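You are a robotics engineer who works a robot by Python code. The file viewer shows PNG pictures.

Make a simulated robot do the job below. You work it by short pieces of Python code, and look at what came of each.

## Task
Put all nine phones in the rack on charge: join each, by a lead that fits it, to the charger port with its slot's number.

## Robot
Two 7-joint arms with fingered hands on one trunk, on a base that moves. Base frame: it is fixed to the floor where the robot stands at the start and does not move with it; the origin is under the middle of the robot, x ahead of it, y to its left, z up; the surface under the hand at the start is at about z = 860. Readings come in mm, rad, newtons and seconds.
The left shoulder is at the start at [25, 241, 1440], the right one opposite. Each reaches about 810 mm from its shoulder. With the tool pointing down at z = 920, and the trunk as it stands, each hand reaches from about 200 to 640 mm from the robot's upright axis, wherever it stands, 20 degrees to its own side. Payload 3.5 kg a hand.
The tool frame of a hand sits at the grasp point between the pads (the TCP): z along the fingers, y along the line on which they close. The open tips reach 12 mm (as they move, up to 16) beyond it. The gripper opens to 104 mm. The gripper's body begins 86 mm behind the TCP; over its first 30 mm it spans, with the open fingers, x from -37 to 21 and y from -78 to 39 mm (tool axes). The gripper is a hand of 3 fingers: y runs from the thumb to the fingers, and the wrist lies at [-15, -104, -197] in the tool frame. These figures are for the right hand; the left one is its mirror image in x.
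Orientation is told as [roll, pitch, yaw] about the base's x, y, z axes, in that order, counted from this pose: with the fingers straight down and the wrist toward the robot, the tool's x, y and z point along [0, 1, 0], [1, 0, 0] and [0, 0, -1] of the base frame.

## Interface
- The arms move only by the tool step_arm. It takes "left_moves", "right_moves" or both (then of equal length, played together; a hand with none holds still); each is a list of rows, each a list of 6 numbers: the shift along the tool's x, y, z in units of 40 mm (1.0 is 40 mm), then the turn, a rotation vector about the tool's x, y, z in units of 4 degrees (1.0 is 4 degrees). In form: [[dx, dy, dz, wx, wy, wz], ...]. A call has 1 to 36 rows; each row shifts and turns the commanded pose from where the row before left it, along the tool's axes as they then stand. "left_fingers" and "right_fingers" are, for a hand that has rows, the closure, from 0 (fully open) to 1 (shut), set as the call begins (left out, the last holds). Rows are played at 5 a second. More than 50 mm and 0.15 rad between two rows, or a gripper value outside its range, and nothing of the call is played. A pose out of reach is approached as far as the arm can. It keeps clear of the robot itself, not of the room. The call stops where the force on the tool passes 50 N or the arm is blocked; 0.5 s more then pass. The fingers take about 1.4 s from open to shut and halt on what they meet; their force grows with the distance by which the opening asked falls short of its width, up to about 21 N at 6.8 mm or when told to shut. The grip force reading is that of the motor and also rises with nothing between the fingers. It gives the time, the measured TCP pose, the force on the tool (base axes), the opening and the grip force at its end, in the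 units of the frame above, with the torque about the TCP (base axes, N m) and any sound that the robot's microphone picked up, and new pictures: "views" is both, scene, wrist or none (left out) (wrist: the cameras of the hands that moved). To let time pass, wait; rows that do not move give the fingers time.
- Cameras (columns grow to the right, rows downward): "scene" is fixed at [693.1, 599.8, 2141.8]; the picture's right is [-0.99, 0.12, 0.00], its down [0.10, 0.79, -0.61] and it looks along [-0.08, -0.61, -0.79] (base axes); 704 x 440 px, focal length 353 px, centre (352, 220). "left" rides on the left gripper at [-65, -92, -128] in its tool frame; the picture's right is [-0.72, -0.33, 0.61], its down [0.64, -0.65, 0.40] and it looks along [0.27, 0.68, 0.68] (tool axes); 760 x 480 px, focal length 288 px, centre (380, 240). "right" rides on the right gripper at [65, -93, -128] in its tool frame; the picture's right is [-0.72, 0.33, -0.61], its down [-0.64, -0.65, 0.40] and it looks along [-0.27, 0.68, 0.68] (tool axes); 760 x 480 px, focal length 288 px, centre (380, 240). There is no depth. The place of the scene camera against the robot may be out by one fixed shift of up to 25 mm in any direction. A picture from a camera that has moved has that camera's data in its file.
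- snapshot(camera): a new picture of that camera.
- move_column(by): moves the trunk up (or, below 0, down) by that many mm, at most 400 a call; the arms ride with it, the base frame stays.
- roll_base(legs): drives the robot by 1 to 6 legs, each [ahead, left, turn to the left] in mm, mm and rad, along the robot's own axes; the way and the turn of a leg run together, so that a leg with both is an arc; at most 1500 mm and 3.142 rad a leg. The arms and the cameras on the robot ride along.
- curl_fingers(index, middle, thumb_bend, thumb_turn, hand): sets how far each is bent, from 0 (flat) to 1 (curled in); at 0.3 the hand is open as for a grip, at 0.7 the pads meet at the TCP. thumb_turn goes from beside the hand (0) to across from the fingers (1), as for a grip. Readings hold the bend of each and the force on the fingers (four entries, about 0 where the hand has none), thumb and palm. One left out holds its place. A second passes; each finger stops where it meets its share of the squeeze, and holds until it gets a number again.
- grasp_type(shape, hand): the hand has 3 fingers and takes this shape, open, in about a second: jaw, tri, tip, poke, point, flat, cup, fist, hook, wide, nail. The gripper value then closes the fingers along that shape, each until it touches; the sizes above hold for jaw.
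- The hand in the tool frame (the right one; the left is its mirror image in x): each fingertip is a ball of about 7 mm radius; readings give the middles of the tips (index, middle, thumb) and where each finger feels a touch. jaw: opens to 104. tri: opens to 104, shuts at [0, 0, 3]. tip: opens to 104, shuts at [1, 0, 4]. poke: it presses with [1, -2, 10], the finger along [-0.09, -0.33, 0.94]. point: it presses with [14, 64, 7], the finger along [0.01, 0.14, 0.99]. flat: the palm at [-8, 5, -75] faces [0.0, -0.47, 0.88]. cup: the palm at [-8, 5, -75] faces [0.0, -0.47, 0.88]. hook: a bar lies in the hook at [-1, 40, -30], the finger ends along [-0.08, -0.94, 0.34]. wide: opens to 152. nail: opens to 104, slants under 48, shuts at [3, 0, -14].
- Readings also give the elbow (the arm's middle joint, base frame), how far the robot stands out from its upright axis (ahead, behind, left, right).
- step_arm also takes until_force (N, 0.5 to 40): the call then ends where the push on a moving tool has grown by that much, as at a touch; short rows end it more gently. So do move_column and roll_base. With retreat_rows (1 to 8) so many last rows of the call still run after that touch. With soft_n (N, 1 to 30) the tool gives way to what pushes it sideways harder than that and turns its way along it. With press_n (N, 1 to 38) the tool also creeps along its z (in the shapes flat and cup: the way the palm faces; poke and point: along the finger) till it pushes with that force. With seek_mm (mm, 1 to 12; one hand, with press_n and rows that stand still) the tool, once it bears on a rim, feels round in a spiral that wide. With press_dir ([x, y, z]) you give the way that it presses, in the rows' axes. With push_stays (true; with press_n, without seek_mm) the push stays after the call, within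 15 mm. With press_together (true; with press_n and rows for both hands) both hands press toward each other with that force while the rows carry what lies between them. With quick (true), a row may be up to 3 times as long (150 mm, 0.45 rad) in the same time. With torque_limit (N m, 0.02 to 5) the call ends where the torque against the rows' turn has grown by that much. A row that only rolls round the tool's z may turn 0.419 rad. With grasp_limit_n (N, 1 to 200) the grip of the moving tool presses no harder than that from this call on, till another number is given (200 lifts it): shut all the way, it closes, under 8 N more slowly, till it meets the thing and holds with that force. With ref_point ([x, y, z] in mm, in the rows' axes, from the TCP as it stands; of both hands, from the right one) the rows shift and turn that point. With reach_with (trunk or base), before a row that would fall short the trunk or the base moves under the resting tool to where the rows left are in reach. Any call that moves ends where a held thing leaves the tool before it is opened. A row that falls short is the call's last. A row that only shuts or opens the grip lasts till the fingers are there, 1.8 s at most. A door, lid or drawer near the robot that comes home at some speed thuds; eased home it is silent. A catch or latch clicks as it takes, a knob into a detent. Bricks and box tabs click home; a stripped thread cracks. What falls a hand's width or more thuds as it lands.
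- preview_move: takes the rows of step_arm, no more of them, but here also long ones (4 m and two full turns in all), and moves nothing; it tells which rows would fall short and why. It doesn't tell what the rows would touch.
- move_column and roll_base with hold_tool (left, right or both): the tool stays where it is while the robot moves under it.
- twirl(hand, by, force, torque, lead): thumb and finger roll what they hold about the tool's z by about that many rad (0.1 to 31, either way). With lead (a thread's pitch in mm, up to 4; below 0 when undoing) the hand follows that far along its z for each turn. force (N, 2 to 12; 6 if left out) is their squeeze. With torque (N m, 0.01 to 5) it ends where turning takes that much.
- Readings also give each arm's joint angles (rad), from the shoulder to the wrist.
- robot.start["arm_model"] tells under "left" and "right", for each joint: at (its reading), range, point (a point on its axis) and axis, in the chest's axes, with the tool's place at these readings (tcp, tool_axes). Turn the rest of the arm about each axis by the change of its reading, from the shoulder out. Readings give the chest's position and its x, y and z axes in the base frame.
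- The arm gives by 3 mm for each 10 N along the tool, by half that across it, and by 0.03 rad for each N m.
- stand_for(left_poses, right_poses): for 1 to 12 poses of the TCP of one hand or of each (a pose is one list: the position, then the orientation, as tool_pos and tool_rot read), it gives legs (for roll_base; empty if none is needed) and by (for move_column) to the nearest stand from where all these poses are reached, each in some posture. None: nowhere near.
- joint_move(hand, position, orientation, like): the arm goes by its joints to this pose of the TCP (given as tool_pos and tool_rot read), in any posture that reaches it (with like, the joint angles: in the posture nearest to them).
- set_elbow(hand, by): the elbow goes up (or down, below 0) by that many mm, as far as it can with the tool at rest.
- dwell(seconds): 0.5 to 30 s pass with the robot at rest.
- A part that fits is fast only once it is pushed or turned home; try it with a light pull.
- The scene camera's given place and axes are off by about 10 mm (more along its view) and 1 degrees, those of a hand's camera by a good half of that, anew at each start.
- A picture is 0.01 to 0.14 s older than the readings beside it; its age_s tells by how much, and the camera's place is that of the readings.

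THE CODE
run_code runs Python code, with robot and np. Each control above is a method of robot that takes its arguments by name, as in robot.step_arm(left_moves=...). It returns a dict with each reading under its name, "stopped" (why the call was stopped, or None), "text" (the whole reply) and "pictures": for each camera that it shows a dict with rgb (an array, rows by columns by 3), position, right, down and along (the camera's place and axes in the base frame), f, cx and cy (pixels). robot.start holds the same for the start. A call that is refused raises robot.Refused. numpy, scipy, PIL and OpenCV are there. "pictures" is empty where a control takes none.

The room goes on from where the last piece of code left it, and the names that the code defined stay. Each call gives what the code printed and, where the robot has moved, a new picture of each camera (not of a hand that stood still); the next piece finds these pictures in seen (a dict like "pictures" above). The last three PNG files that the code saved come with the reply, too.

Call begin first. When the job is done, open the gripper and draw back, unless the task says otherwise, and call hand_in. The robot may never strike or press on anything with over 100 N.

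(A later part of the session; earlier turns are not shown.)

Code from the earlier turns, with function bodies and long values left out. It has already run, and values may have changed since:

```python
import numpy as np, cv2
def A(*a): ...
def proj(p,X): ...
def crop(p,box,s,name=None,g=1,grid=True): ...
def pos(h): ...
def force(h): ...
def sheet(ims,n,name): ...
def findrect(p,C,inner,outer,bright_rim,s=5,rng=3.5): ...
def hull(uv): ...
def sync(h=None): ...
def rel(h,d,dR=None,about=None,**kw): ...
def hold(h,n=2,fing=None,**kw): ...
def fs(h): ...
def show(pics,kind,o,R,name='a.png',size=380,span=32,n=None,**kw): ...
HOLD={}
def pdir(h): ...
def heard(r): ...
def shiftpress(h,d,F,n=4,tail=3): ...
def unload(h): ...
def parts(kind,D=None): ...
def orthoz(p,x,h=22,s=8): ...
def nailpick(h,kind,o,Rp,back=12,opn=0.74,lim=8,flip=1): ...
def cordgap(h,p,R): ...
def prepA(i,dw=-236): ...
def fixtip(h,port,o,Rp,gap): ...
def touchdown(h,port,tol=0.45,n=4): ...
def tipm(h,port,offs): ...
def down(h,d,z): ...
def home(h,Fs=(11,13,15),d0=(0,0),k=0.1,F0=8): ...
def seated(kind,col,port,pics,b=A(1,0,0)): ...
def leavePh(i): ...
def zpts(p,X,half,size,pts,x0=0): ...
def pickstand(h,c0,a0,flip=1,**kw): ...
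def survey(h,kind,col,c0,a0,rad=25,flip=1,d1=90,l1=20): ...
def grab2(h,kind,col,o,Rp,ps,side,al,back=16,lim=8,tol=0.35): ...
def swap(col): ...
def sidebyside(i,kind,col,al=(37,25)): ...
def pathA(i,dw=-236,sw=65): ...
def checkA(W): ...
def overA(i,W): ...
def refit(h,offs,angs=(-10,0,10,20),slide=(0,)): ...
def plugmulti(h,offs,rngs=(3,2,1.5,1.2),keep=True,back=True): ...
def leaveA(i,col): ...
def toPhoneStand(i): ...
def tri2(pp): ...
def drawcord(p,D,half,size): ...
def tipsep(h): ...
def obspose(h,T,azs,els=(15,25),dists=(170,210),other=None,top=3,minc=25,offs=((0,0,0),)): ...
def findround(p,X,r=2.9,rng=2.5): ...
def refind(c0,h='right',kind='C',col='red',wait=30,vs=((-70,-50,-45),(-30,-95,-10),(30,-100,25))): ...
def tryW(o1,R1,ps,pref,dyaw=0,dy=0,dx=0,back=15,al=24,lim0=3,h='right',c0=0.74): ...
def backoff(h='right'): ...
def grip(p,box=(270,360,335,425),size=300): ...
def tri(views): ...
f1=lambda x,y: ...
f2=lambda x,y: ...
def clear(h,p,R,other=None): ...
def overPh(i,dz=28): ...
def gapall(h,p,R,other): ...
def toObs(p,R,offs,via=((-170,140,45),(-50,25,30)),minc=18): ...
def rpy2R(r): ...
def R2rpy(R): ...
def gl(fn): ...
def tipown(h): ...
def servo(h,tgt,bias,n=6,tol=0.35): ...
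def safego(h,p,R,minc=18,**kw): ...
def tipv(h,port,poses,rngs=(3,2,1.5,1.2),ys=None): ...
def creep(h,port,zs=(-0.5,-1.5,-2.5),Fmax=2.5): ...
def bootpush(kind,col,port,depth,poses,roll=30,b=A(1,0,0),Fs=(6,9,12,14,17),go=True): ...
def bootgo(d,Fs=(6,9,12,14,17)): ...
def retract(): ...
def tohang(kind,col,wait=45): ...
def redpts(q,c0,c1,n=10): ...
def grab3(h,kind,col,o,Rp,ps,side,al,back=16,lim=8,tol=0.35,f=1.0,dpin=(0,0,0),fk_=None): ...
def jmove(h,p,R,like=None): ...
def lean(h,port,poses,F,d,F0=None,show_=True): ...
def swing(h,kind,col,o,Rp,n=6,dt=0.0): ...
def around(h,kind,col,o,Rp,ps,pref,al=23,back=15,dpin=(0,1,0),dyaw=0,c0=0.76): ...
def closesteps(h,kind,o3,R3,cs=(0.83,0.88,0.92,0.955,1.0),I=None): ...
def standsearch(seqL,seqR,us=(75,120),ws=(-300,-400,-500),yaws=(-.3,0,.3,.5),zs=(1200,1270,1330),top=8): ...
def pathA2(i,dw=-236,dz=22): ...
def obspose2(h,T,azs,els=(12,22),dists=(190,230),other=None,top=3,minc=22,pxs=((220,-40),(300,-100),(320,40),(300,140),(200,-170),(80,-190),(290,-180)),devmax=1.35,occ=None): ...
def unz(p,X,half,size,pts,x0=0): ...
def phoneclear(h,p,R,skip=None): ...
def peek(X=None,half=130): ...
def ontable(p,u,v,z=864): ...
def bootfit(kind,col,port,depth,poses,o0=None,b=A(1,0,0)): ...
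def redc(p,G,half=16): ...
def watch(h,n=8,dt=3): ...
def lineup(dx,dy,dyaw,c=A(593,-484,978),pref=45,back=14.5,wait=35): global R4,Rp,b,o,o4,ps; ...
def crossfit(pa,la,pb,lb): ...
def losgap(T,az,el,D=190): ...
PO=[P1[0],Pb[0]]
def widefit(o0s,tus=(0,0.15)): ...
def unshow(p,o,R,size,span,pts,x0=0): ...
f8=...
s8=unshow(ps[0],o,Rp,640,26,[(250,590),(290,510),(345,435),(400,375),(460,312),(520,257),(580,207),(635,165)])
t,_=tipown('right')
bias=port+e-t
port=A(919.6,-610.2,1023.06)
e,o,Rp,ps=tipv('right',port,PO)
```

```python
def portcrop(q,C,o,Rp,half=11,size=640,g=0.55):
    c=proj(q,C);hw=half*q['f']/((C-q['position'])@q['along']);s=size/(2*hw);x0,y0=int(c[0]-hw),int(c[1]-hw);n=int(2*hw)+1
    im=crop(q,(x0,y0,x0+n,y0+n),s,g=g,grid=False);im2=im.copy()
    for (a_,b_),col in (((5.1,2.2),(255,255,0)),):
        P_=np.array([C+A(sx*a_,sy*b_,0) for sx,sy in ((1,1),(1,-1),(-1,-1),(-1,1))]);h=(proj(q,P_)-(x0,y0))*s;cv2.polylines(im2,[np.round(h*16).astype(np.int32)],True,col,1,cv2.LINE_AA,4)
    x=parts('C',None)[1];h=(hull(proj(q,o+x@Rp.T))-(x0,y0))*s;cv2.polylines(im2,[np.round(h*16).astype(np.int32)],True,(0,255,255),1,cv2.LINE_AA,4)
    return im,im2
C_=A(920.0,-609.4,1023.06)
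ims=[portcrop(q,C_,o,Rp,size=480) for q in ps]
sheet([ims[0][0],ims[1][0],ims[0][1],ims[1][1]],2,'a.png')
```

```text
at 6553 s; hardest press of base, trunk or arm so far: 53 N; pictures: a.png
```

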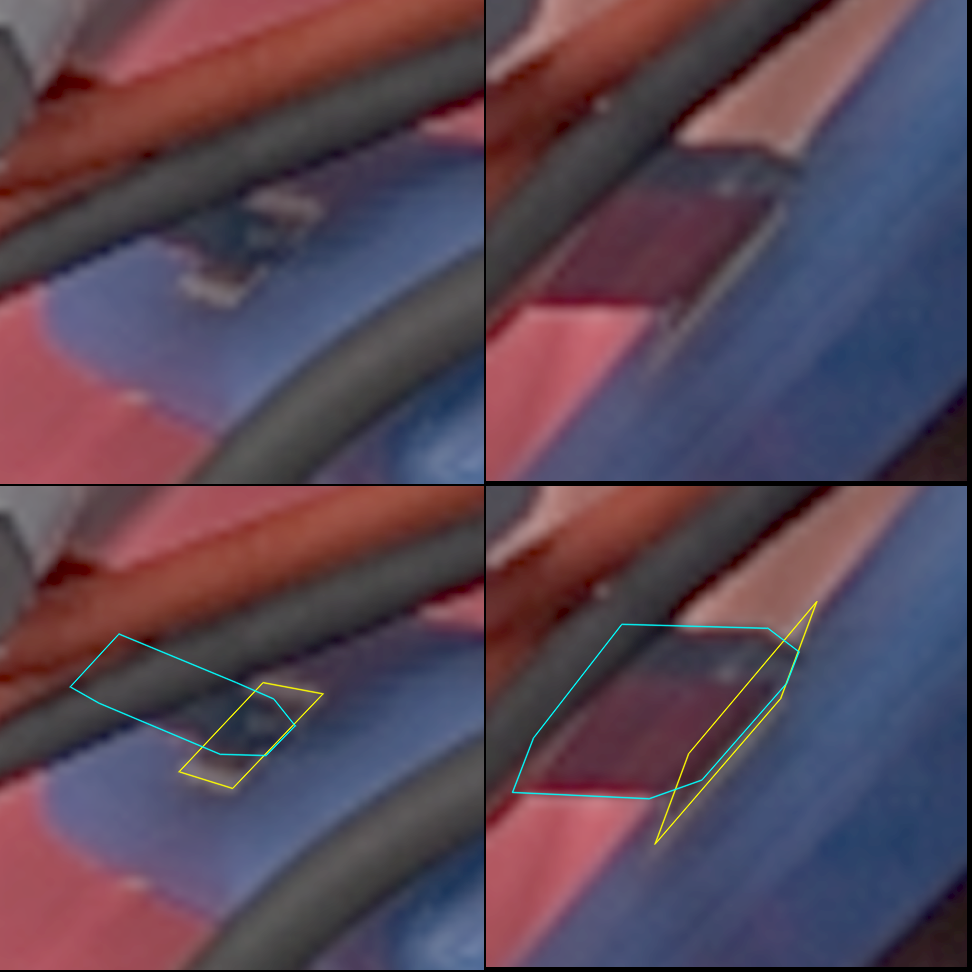

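```python
port=A(920.2,-609.4,1023.06)
sync('right');r=shiftpress('right',A(0.5,0.2,0),2.5,n=3,tail=3);print(force('right').round(1),pos('right').round(1));fs('right')
e,o,Rp,ps=tipv('right',port,PO)
ims=[portcrop(q,port,o,Rp,size=480,half=14) for q in ps]
sheet([ims[0][0],ims[1][0],ims[0][1],ims[1][1]],2,'a.png')
```

```text
[-1.  -0.3  1.4] [ 920.5 -616.  1044.2]
right w 2.3 gf 9.5 ff [10.5, 0.0, 0.0, 0.0, 10.9, 0.1] tips [[1.0, 9.7, 5.1], [-7.4, -3.2, -57.9], [0.8, -12.1, 3.3]] touch ['right_touch: [[1.2, 6.1, 5.1], -, [0.1, -6.6, 4.0]]'] F [-1.  -0.3  1.4]
tip [-1.8   1.88 -0.23] axis [-0.09  0.07] b [ 0.99 -0.07] good 98 / 130 dpin [ 0.9 -0.3 -0.1] al 52.1 nloc [277, 211] F [ 1.3 -1.   2.8]
at 6557 s; hardest press of base, trunk or arm so far: 53 N; pictures: scene, left, a.png
```

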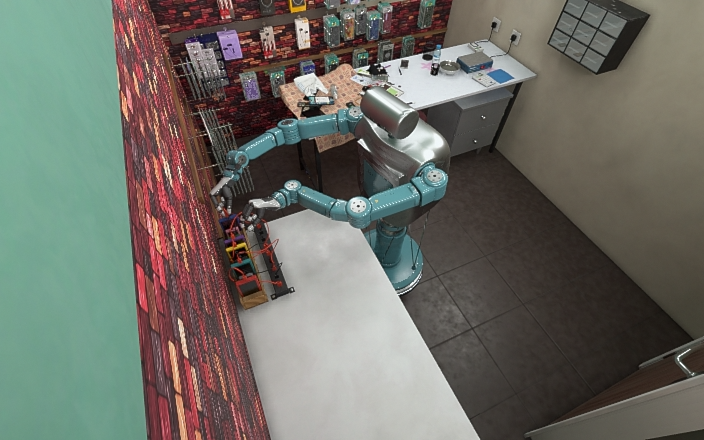

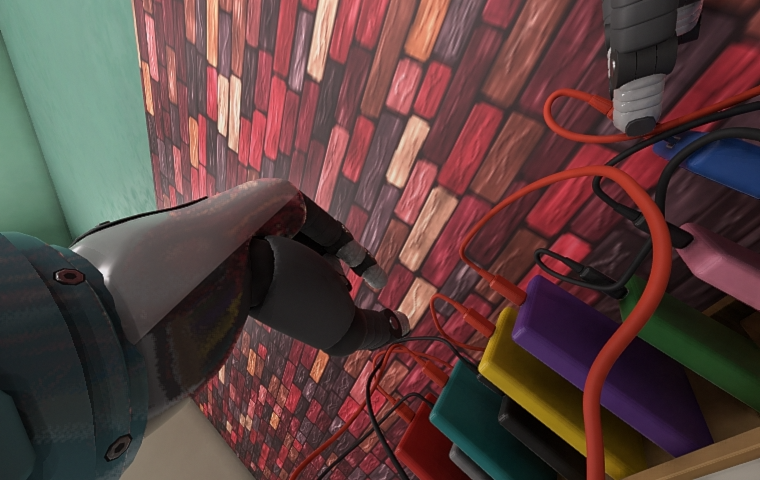

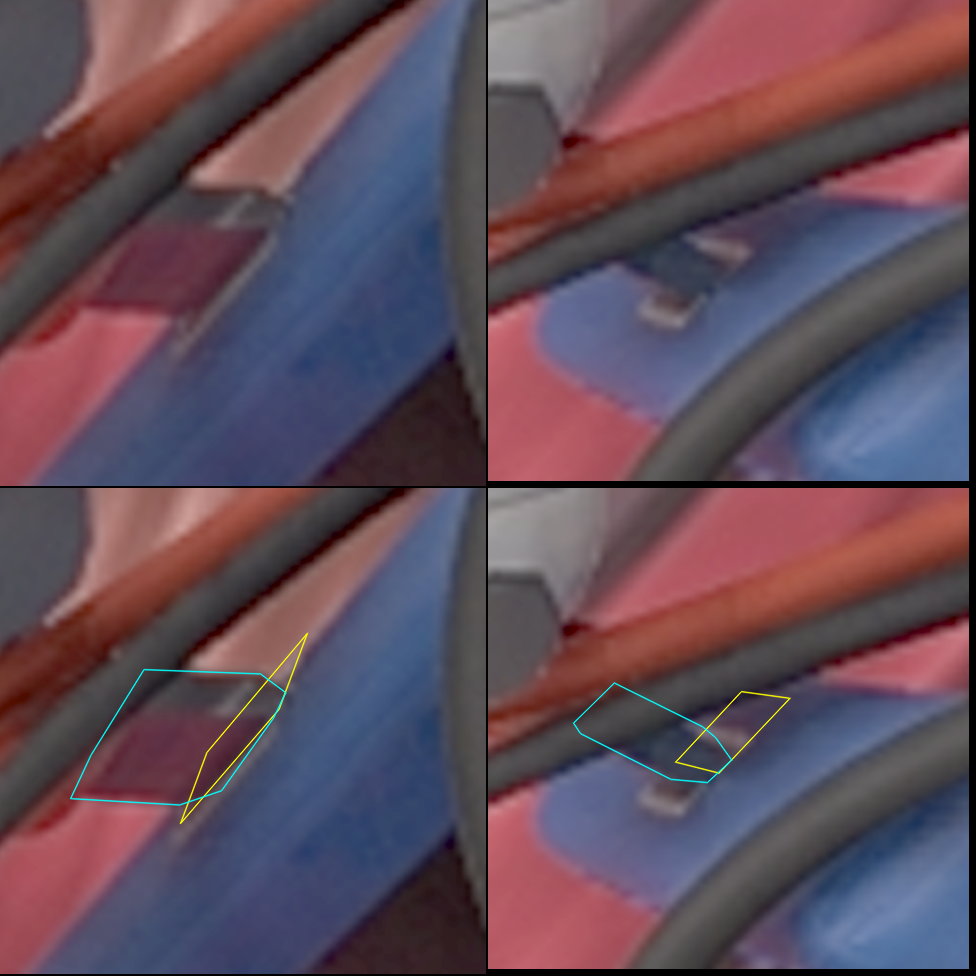

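```python
unload('right');rel('right',(0,0,1.0),tail=3)
e,o,Rp,ps=tipv('right',port,PO)
for q in ps:print(findrect(q,port+A(0,1,0),(8.6,2.9),(10.2,4.4),True,rng=4))
ims=[portcrop(q,port,o,Rp,size=480,half=14) for q in ps]
sheet([ims[0][0],ims[1][0],ims[0][1],ims[1][1]],2,'a.png');fs('right')
```

```text
tip [-0.    2.    1.24] axis [0.01 0.06] b [ 1. -0.] good 73 / 99 dpin [ 0.2 -0.3  0.2] al 52.3 nloc [243, 260] F [-0.5  0.6  0.9]
(array([ 920.8 , -607.  , 1023.06]), np.float32(0.55128646))
(array([ 920.4 , -606.8 , 1023.06]), np.float32(0.46445325))
right w 0.1 gf 4.5 ff [9.4, 0.0, 0.0, 0.0, 9.5, 0.0] tips [[1.2, 6.8, 4.8], [-8.1, -3.0, -56.6], [0.0, -13.6, 5.1]] touch ['right_touch: [[0.5, 3.8, 5.1], -, [-0.1, -7.7, 4.8]]'] F [-0.5  0.6  0.9]
at 6563 s; hardest press of base, trunk or arm so far: 53 N; pictures: scene, left, a.png
```

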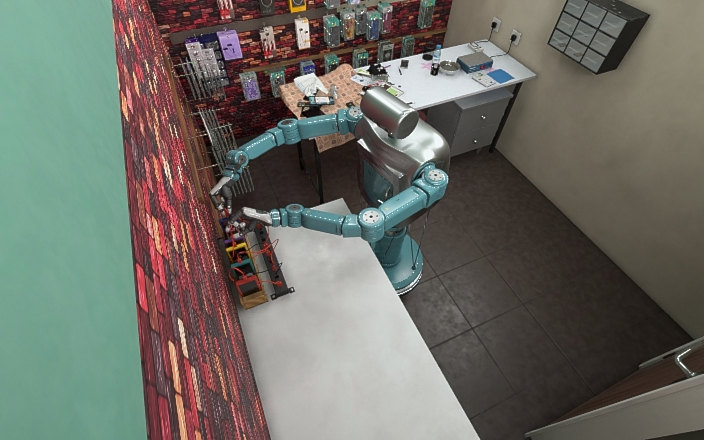

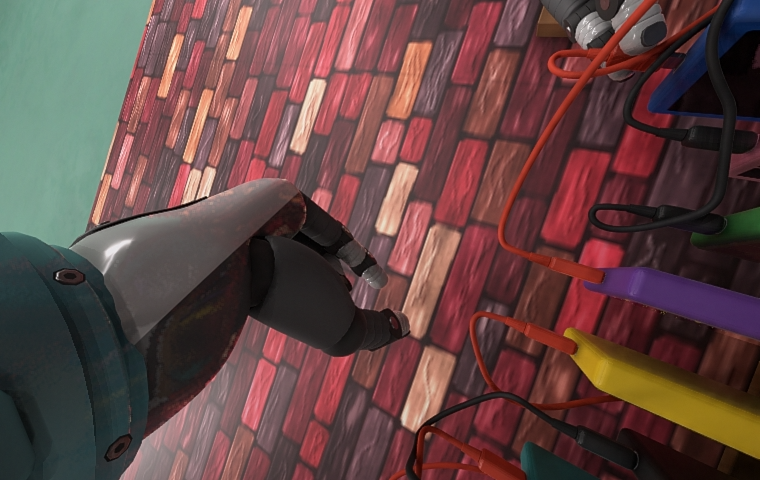

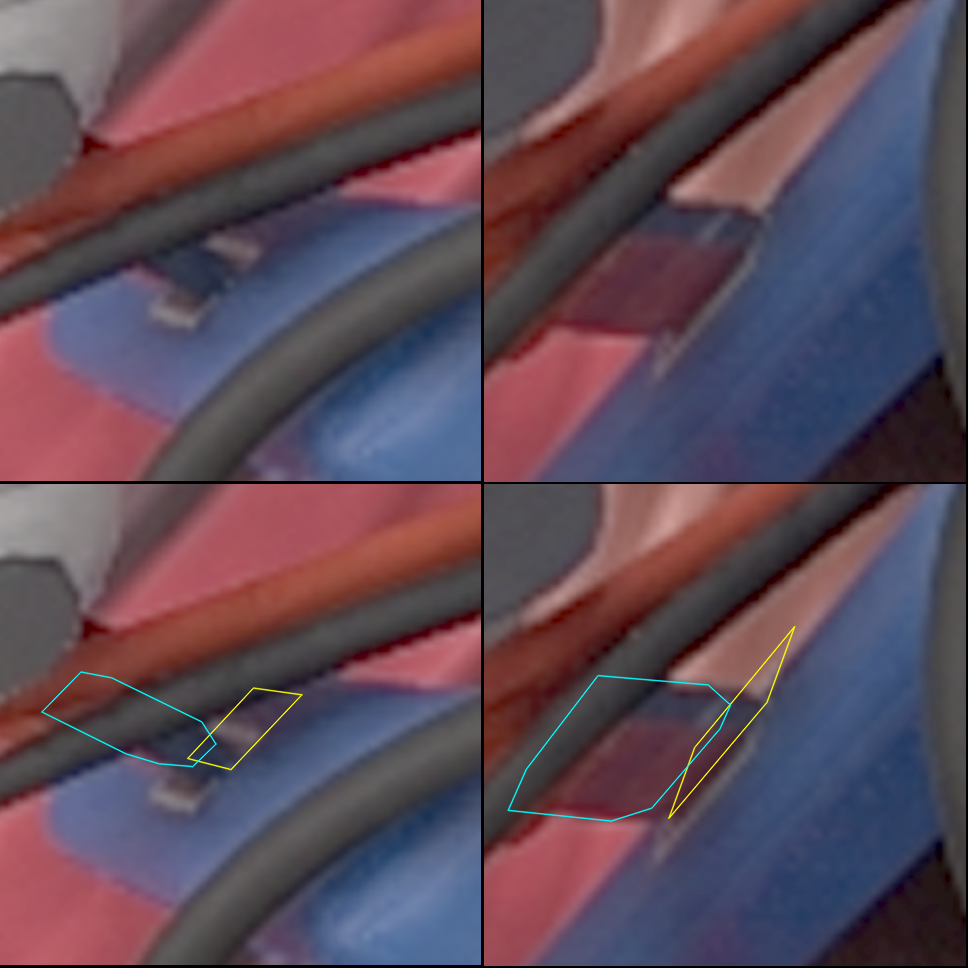

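```python
o2,R2,V=widefit([A(920.3,-607.6,z) for z in (1028,1029,1030,1031)],tus=(0,))
show(V,'C',o2,R2,size=600,span=24,pts=[A(920.6,-606.9,1023.06)])
```

```text
82 [ 919.7 -607.4 1029.3] [ 0.06  0.03 -1.  ] [ 1.   -0.02  0.06] 120
81 [ 919.7 -607.4 1029.3] [ 0.06  0.03 -1.  ] [ 1.   -0.02  0.06] 120
81 [ 919.7 -607.4 1029.3] [ 0.06  0.03 -1.  ] [ 1.   -0.02  0.06] 121
80 [ 919.7 -607.3 1029.3] [ 0.06  0.03 -1.  ] [ 1.   -0.02  0.06] 121
at 6566 s; hardest press of base, trunk or arm so far: 53 N; pictures: scene, left, a.png
```

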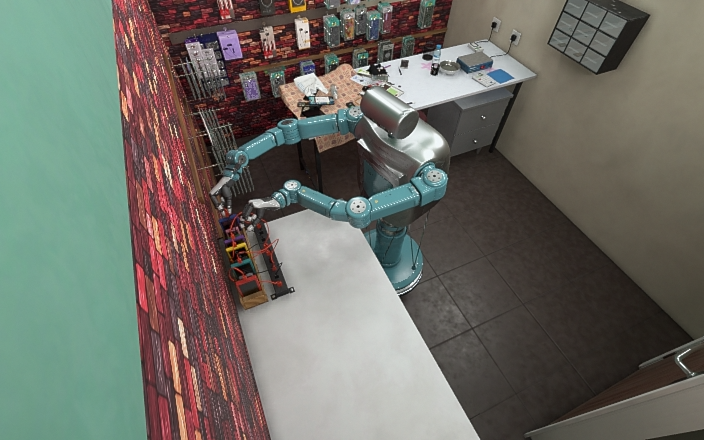

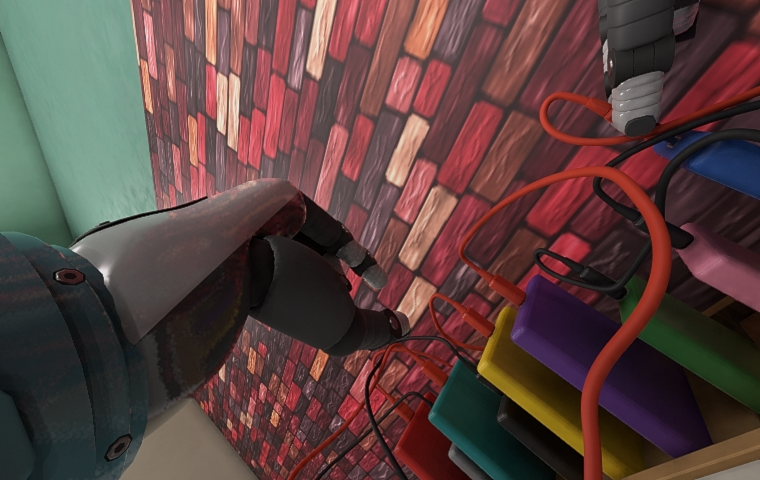

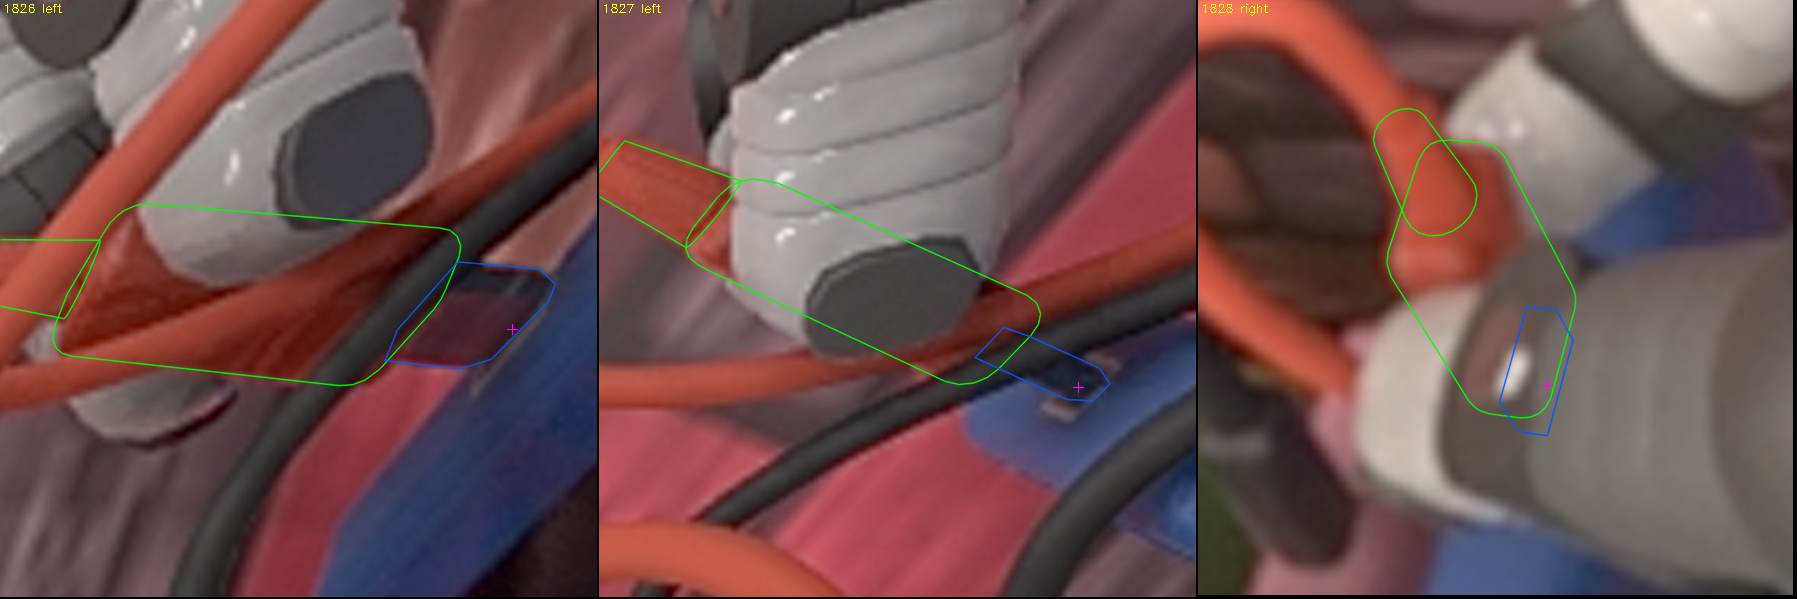

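```python
def sethold(o2,R2,V):
    vt=V[2]['vt'];H=HOLD['right'];H['o']=vt[1].T@(o2-vt[0]);H['R']=vt[1].T@R2
def meas(o0,zs=(0,-1,-2),disp=True):
    o2,R2,V=widefit([o0+A(0,0,z) for z in zs],tus=(0,));sethold(o2,R2,V)
    pr=[findrect(q,A(o2[0],o2[1],1023.06),(8.6,2.9),(10.2,4.4),True,rng=3) for q in V[:2]]
    t=o2+6.6*R2[:,0];print('TIP',t.round(2),'depth %.2f'%(1023.06-t[2]),'axis',R2[:2,0].round(3),'port',[(x[0][:2].round(1),round(float(x[1]),2)) for x in pr],'F',force('right').round(1));fs('right')
    if disp:show(V,'C',o2,R2,size=600,span=24)
    return o2,R2,V
sethold(o2,R2,V);sync('right')
r=shiftpress('right',A(0.9,1.1,0),3.0,n=3,tail=4);print(force('right').round(1),pos('right').round(1))
o2,R2,V=meas(o2)
```

```text
[-0.2 -0.2  3.3] [ 921.8 -614.  1044.5]
89 [ 919.5 -607.  1028.6] [ 0.06  0.02 -1.  ] [ 1.   -0.02  0.06] 128
86 [ 919.6 -607.  1028.6] [ 0.06  0.01 -1.  ] [ 1.   -0.02  0.06] 128
85 [ 919.5 -607.  1028.6] [ 0.06  0.01 -1.  ] [ 1.   -0.02  0.06] 129
TIP [ 919.92 -606.86 1022.04] depth 1.02 axis [0.06 0.01] port [(array([ 920.5, -606.8]), 0.57), (array([ 920.3, -606.6]), 0.43)] F [ 0.1 -0.4  2.6]
right w 0.1 gf 9.7 ff [15.3, 0.0, 0.1, 0.0, 15.3, 0.0] tips [[1.1, 7.2, 4.9], [-7.4, -3.1, -59.2], [0.0, -13.6, 5.1]] touch ['right_touch: [[0.9, 3.0, 5.1], -, [-0.9, -9.4, 5.4]]'] F [ 0.1 -0.4  2.6]
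at 6570 s; hardest press of base, trunk or arm so far: 53 N; pictures: scene, left, a.png
```

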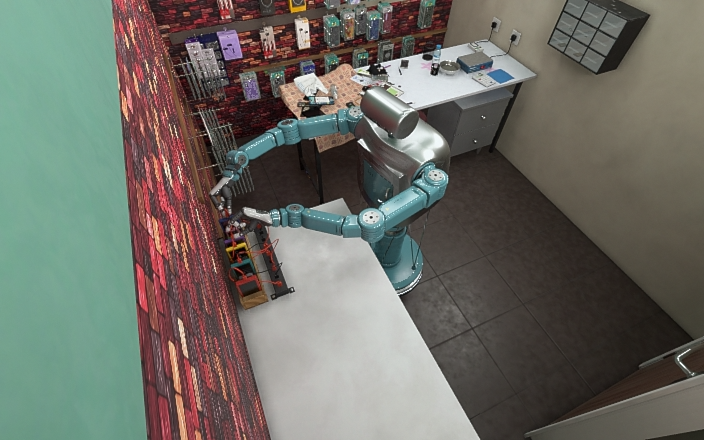

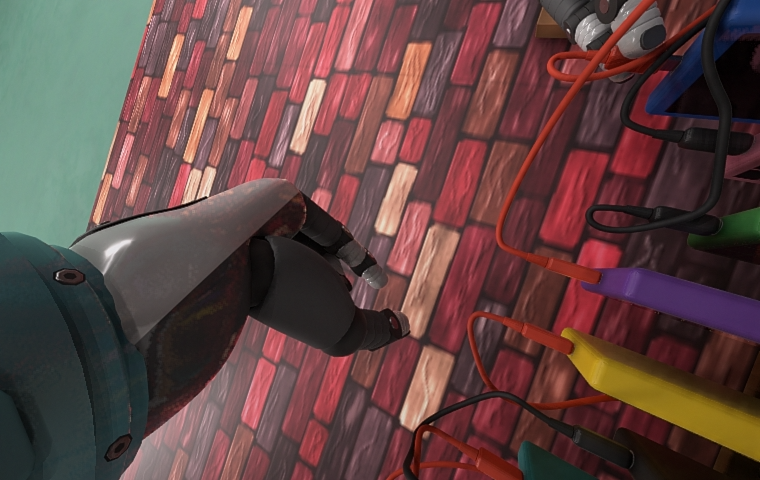

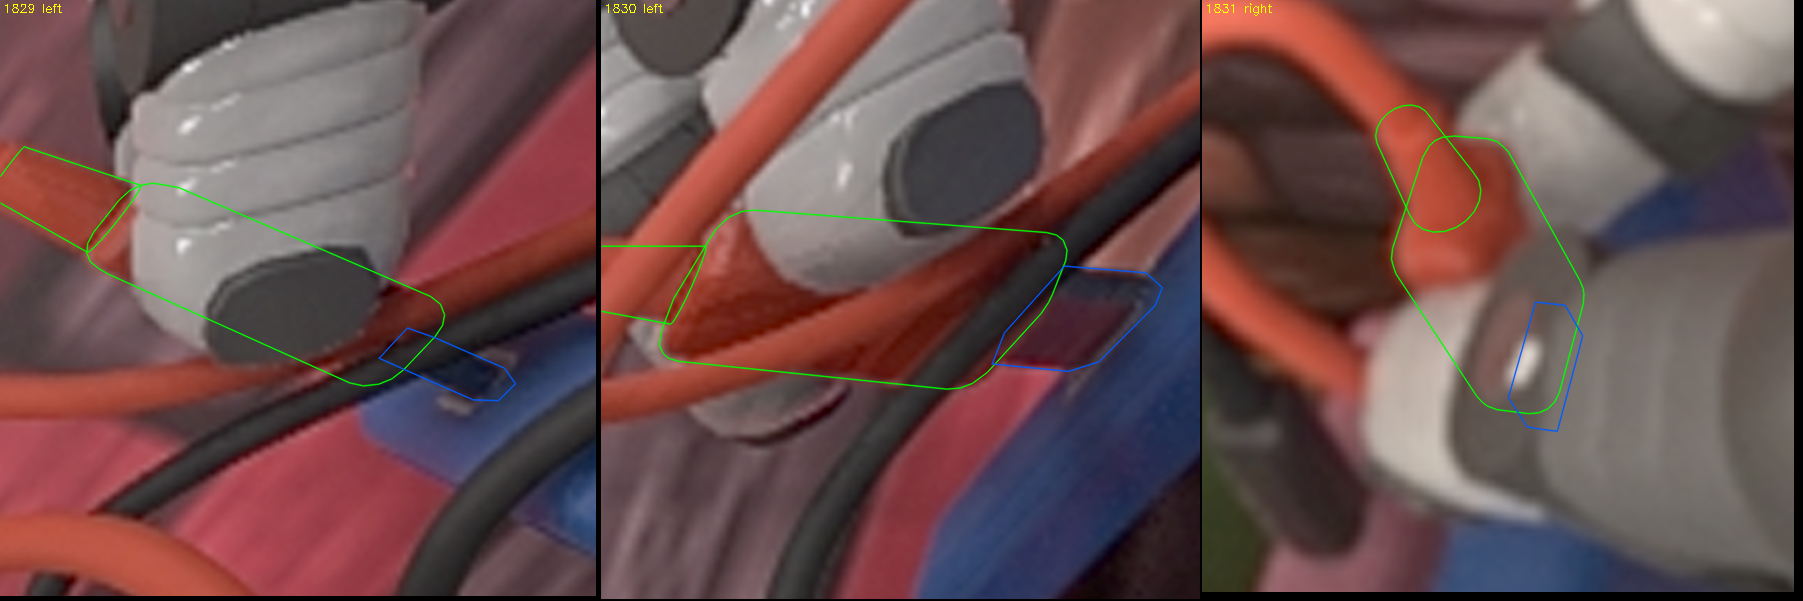

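```python
hold('right',3,1.0,grasp_limit_n=7);fs('right')
r=shiftpress('right',A(1.1,0.6,0),4.0,n=3,tail=3);print(force('right').round(1),pos('right').round(1));fs('right')
r=shiftpress('right',A(0,0,0),5.5,n=3,tail=3);print(force('right').round(1),pos('right').round(1));heard(r)
o2,R2,V=meas(o2)
```

```text
right w 0.1 gf 7.2 ff [11.8, 0.1, 0.0, 0.1, 11.8, 0.2] tips [[0.4, 9.3, 5.3], [-7.4, -3.1, -59.2], [-1.1, -13.4, 3.4]] touch ['right_touch: [[1.2, 4.3, 4.8], -, [-0.3, -8.6, 4.8]]'] F [-0.4 -0.3  3.5]
[-1.1 -1.   3.6] [ 920.8 -613.5 1043.8]
right w 0.1 gf 7.4 ff [10.7, 0.0, 0.1, 0.0, 12.2, 0.0] tips [[1.5, 7.4, 5.5], [-7.4, -3.1, -59.2], [-0.1, -13.4, 4.1]] touch ['right_touch: [[1.7, 3.4, 4.6], -, [0.2, -7.7, 4.8]]'] F [-1.1 -1.   3.6]
[-0.9 -1.1  5.7] [ 921.8 -613.2 1043.1]
112 [ 920.7 -606.8 1029.3] [-0.01 -0.01 -1.  ] [ 1.   -0.01 -0.01] 130
112 [ 920.7 -606.8 1029.3] [-0.01 -0.01 -1.  ] [ 1.   -0.01 -0.01] 130
95 [ 920.5 -606.8 1028.2] [-0.01 -0.01 -1.  ] [ 1.   -0.   -0.01] 132
TIP [ 920.63 -606.86 1022.74] depth 0.32 axis [-0.01 -0.01] port [(array([ 920.7, -606.4]), 0.46), (array([ 920.1, -606.6]), 0.52)] F [-1.3 -0.8  5.9]
right w 0.1 gf 6.5 ff [10.9, 0.0, 0.1, 0.0, 12.2, 0.0] tips [[2.8, 7.7, 4.2], [-7.4, -3.1, -59.2], [-0.1, -13.4, 4.1]] touch ['right_touch: [[1.5, 4.0, 5.1], -, [1.4, -7.8, 5.7]]'] F [-1.3 -0.8  5.9]
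at 6576 s; hardest press of base, trunk or arm so far: 53 N; pictures: scene, left, a.png
```

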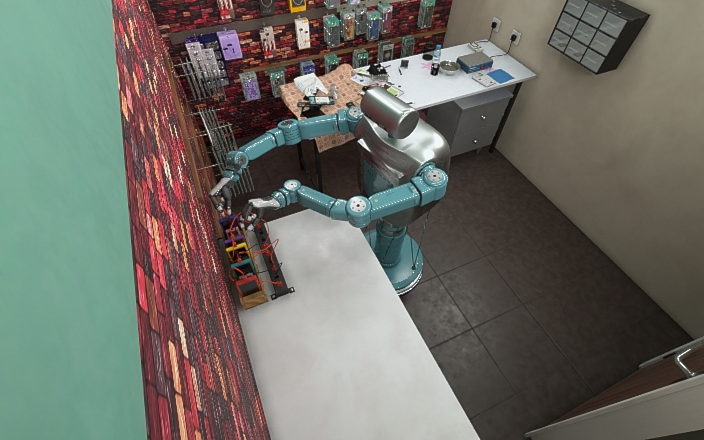

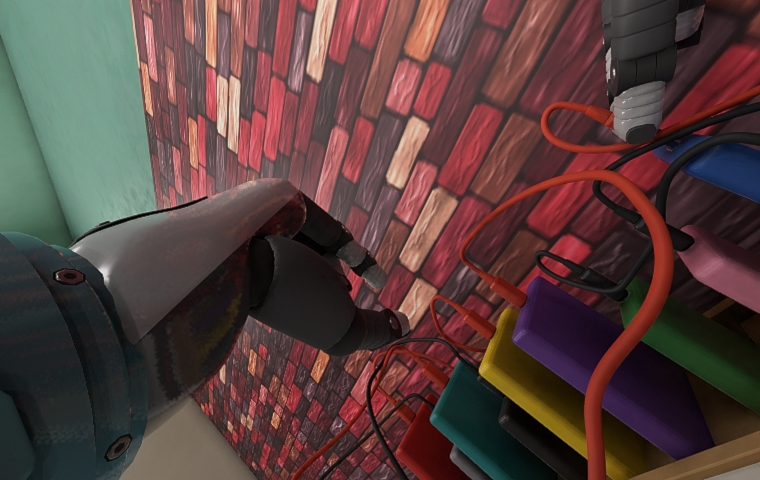

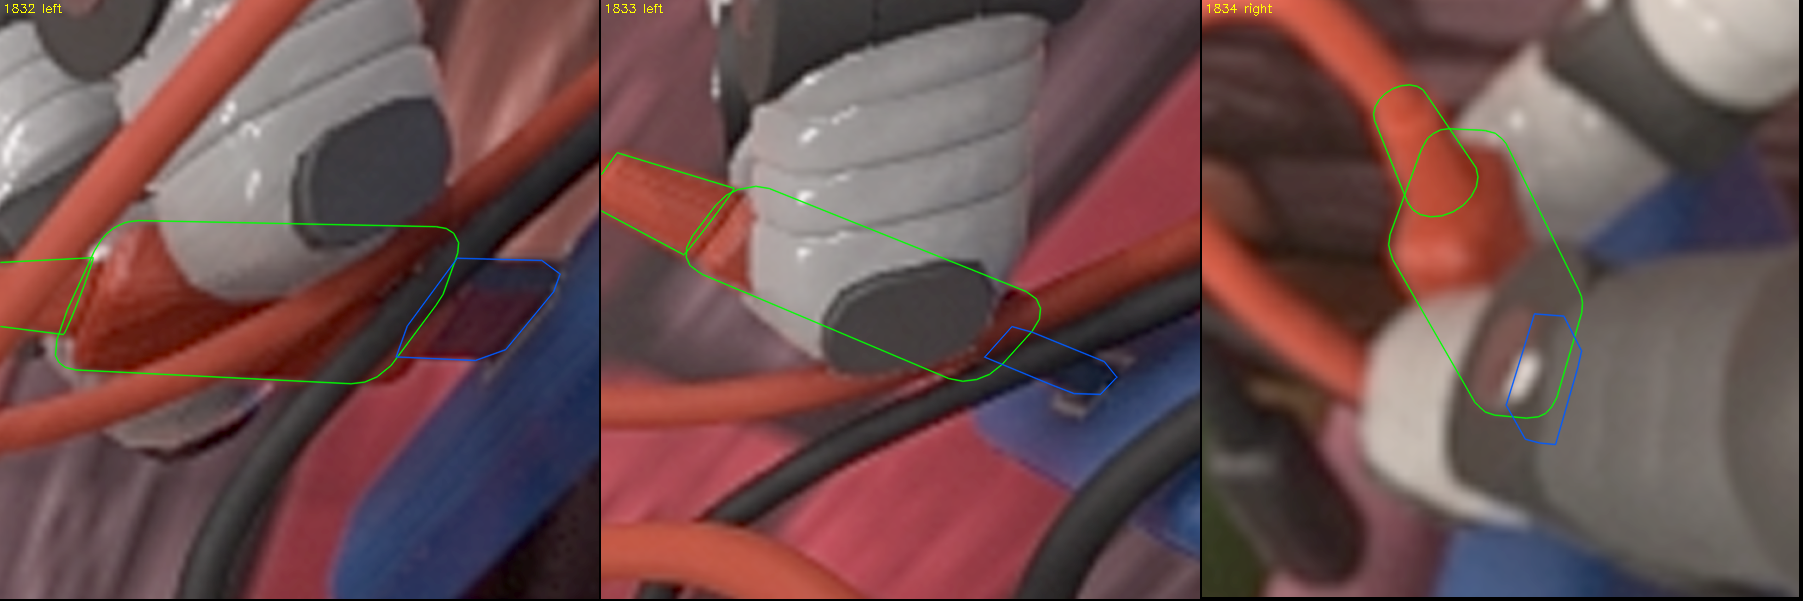

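```python
hd=home('right',Fs=(7.5,9.5),F0=5.5,d0=(-0.2,0.0),k=0.05);print(hd)
o2,R2,V=meas(o2,zs=(-1.5,-2.5,-3.5,-4.5))
```

```text
push 7.5 F [-1.5 -1.   7.2] pos [ 922.6 -613.1 1042. ] None
push 9.5 F [-0.2 -1.1  8.6] pos [ 921.9 -614.8 1040.8] None
False
95 [ 920.7 -606.5 1026.6] [-0.02  0.01 -1.  ] [ 1.    0.   -0.02] 130
95 [ 920.7 -606.5 1026.6] [-0.02  0.02 -1.  ] [ 1.    0.   -0.02] 129
94 [ 920.9 -606.7 1026.6] [-0.01  0.01 -1.  ] [ 1.   -0.01 -0.01] 131
94 [ 920.7 -606.5 1026.6] [-0.02  0.02 -1.  ] [ 1.    0.   -0.02] 128
TIP [ 920.58 -606.43 1020.01] depth 3.05 axis [-0.02  0.01] port [(array([ 919.7, -606.5]), 0.42), (array([ 920.5, -605.9]), 0.44)] F [-0.1 -0.4  8.6]
right w 0.1 gf 7.1 ff [11.9, 0.0, 0.0, 0.0, 12.4, 0.1] tips [[2.8, 7.7, 4.2], [-7.4, -3.1, -59.2], [1.0, -13.6, 4.3]] touch ['right_touch: [[1.6, 4.2, 5.1], -, [1.2, -7.4, 5.0]]'] F [-0.1 -0.4  8.6]
at 6581 s; hardest press of base, trunk or arm so far: 53 N; pictures: scene, left, a.png
```

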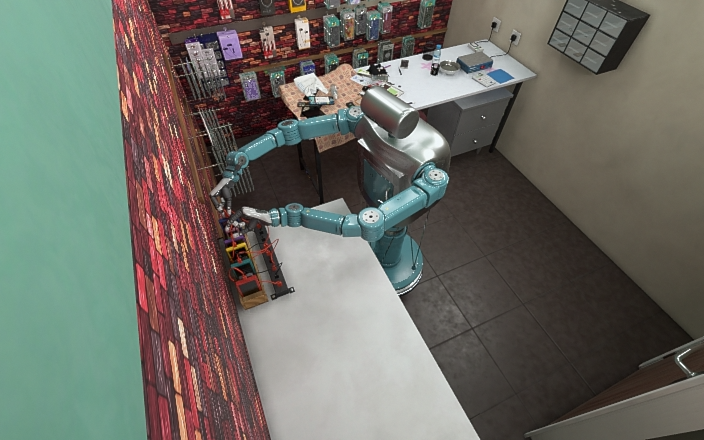

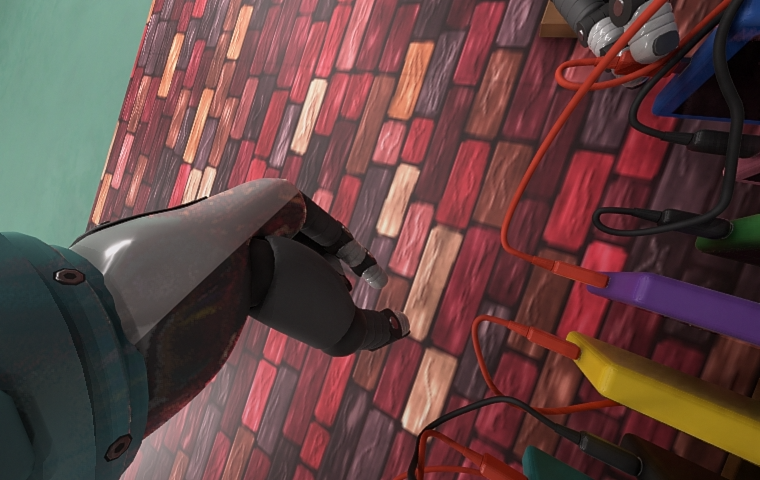

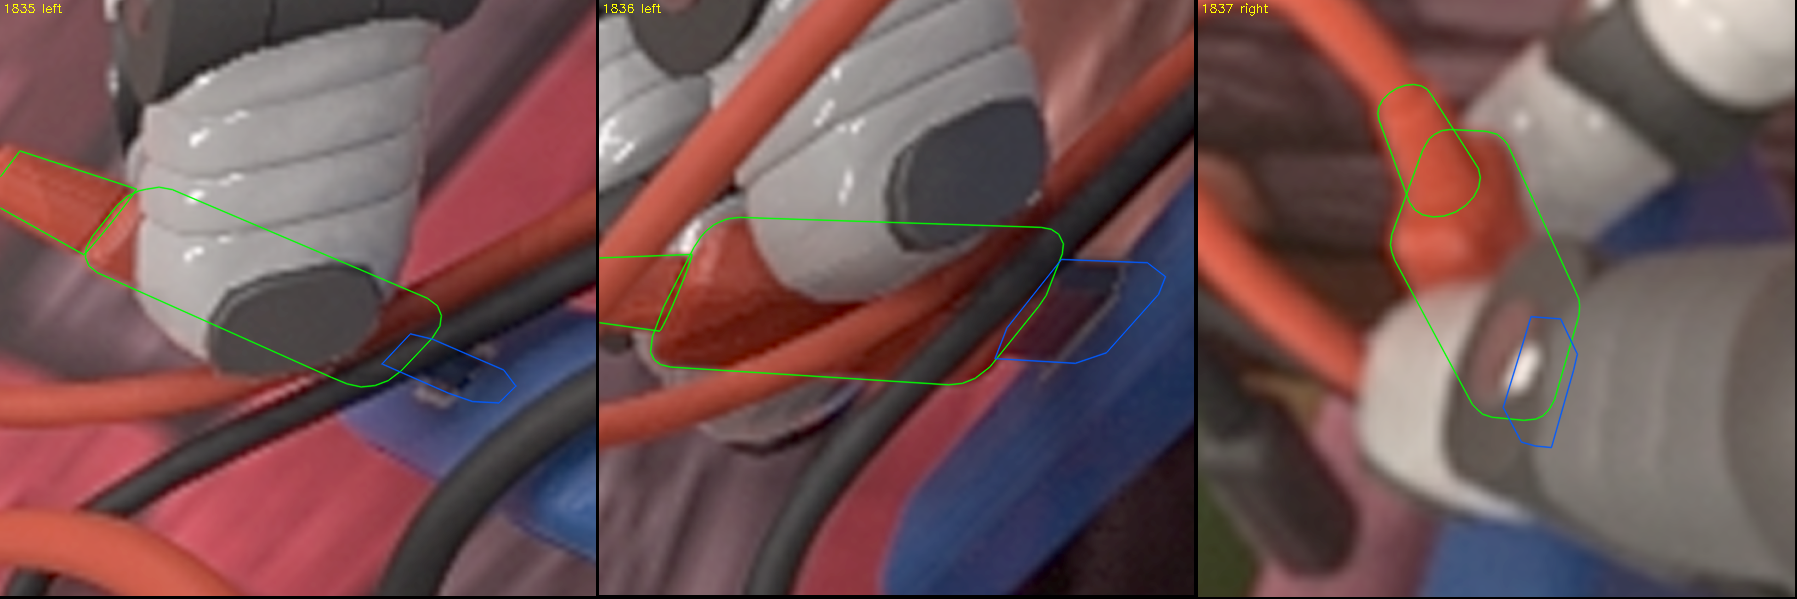

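```python
hold('right',2,1.0,grasp_limit_n=9,press_n=9,press_dir=pdir('right'));fs('right')
hd=home('right',Fs=(11,12.5),F0=9.5,d0=(-0.2,0.4),k=0.05);print(hd)
o2,R2,V=meas(o2,zs=(-0.5,-1.5,-2.5,-3.5))
```

```text
right w 0.1 gf 8.5 ff [15.0, 0.0, 0.0, 0.0, 14.7, 0.0] tips [[1.6, 8.2, 5.0], [-7.4, -3.1, -59.2], [1.0, -13.6, 4.3]] touch ['right_touch: [[0.7, 3.7, 5.2], -, [1.6, -8.0, 5.2]]'] F [ 1.3 -0.3  8.9]
push 11 F [ 1.5 -1.  10.4] pos [ 923.1 -613.4 1040.9] None
push 12.5 F [ 1.4 -2.  11.6] pos [ 922.6 -614.  1039.1] None
False
91 [ 920.4 -606.3 1026.2] [-0.06  0.03 -1.  ] [ 1.   -0.03 -0.06] 124
90 [ 920.4 -606.3 1026.2] [-0.06  0.03 -1.  ] [ 1.   -0.03 -0.06] 123
90 [ 920.4 -606.3 1026.2] [-0.06  0.03 -1.  ] [ 1.   -0.03 -0.06] 123
87 [ 920.5 -606.4 1026.2] [-0.05  0.03 -1.  ] [ 1.   -0.02 -0.05] 126
TIP [ 920.03 -606.08 1019.6 ] depth 3.46 axis [-0.06  0.04] port [(array([ 920.6, -605.9]), 0.37), (array([ 920. , -606.5]), 0.53)] F [ 1.8 -1.3 11.5]
right w 0.1 gf 8.6 ff [15.2, 0.0, 0.1, 0.0, 14.5, 0.1] tips [[1.6, 8.2, 5.0], [-7.4, -3.1, -59.2], [1.9, -13.5, 4.6]] touch ['right_touch: [[1.0, 4.3, 4.0], -, [2.5, -7.8, 5.1]]'] F [ 1.8 -1.3 11.5]
at 6587 s; hardest press of base, trunk or arm so far: 53 N; pictures: scene, left, a.png
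```

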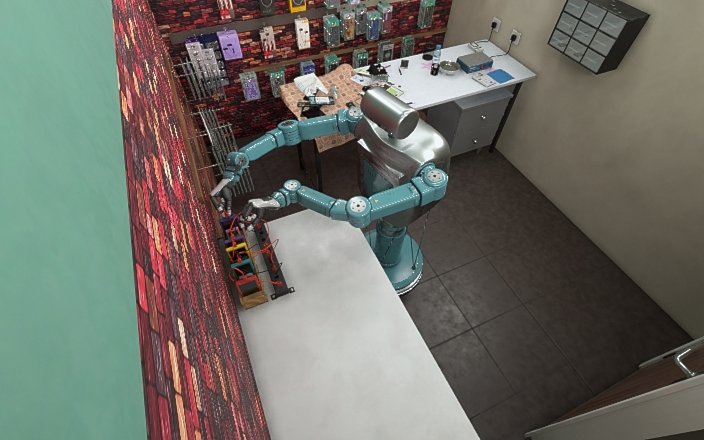

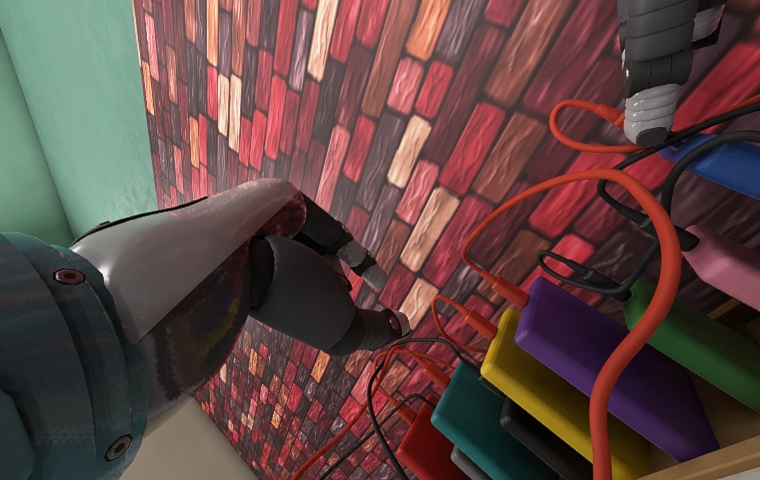

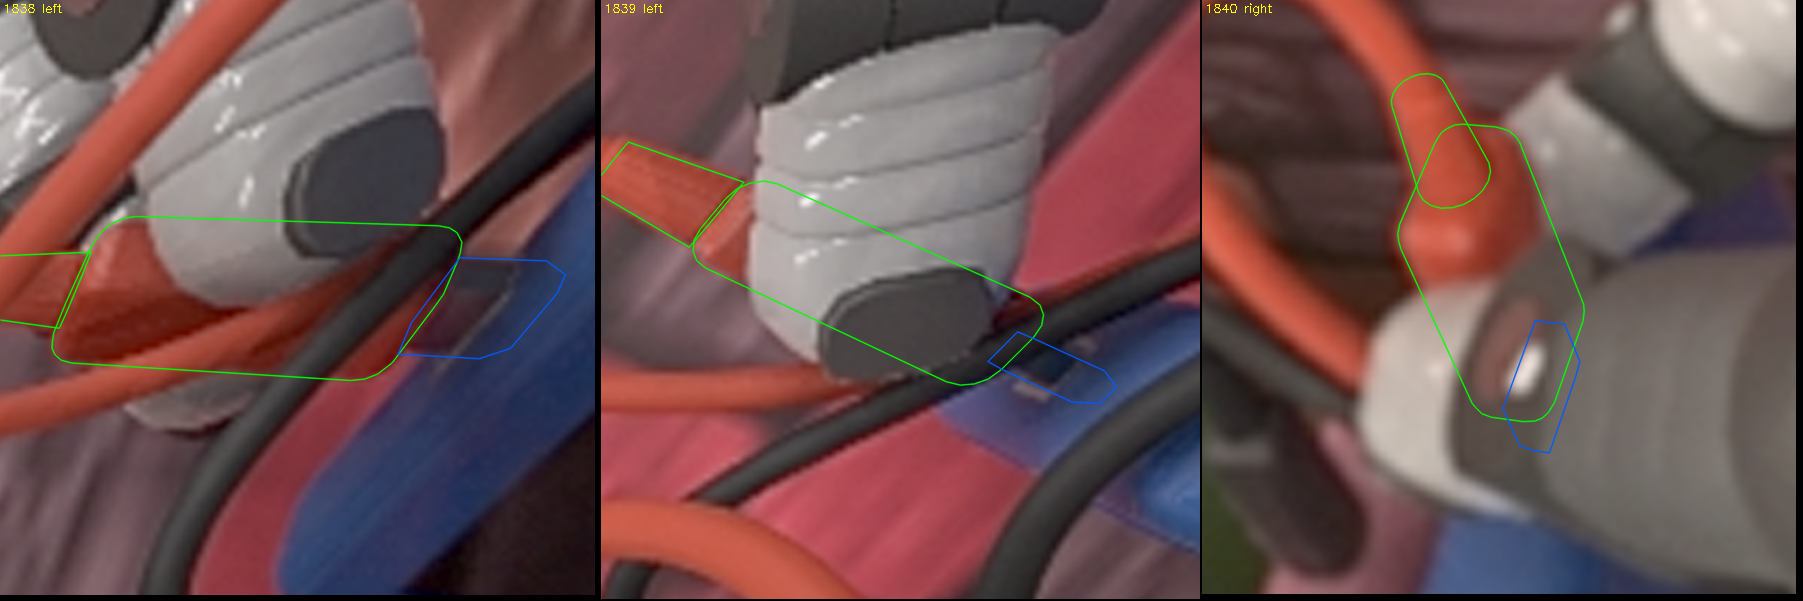

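```python
r=shiftpress('right',A(-1.1,1.2,0),10.5,n=3,tail=3);print(force('right').round(1),pos('right').round(1));hd=heard(r)
if not hd:
    hd=home('right',Fs=(12,13.5),F0=11,d0=(0,0.2),k=0.05)
else: hold('right',3,press_n=9,press_dir=pdir('right'))
print(hd)
o2,R2,V=meas(o2,zs=(0,-1,-2,-3))
```

```text
SOUND ['heard: snap']
[ 1.5 -1.   9.6] [ 921.6 -613.  1037.7]
['heard: snap']
98 [ 920.3 -606.1 1023.3] [-0.04  0.01 -1.  ] [ 1.   -0.02 -0.04] 134
96 [ 920.3 -606.1 1023.3] [-0.04  0.   -1.  ] [ 1.   -0.01 -0.04] 133
94 [ 920.3 -606.2 1023.3] [-0.04  0.   -1.  ] [ 1.   -0.   -0.04] 133
92 [ 920.3 -606.2 1023.3] [-0.04  0.   -1.  ] [ 1.   -0.   -0.04] 130
TIP [ 920.07 -606.07 1016.75] depth 6.31 axis [-0.04  0.01] port [(array([ 919.9, -606.3]), 0.38), (array([ 921.3, -609.1]), 0.28)] F [ 1.6 -1.1  8.3]
right w 0.1 gf 9.0 ff [15.3, 0.0, 0.0, 0.0, 14.3, 0.1] tips [[1.6, 8.2, 5.0], [-7.4, -3.1, -59.2], [1.9, -13.5, 4.6]] touch ['right_touch: [[2.3, 4.0, 5.3], -, [2.3, -7.2, 5.0]]'] F [ 1.6 -1.1  8.3]
at 6592 s; hardest press of base, trunk or arm so far: 53 N; pictures: scene, left, a.png
```

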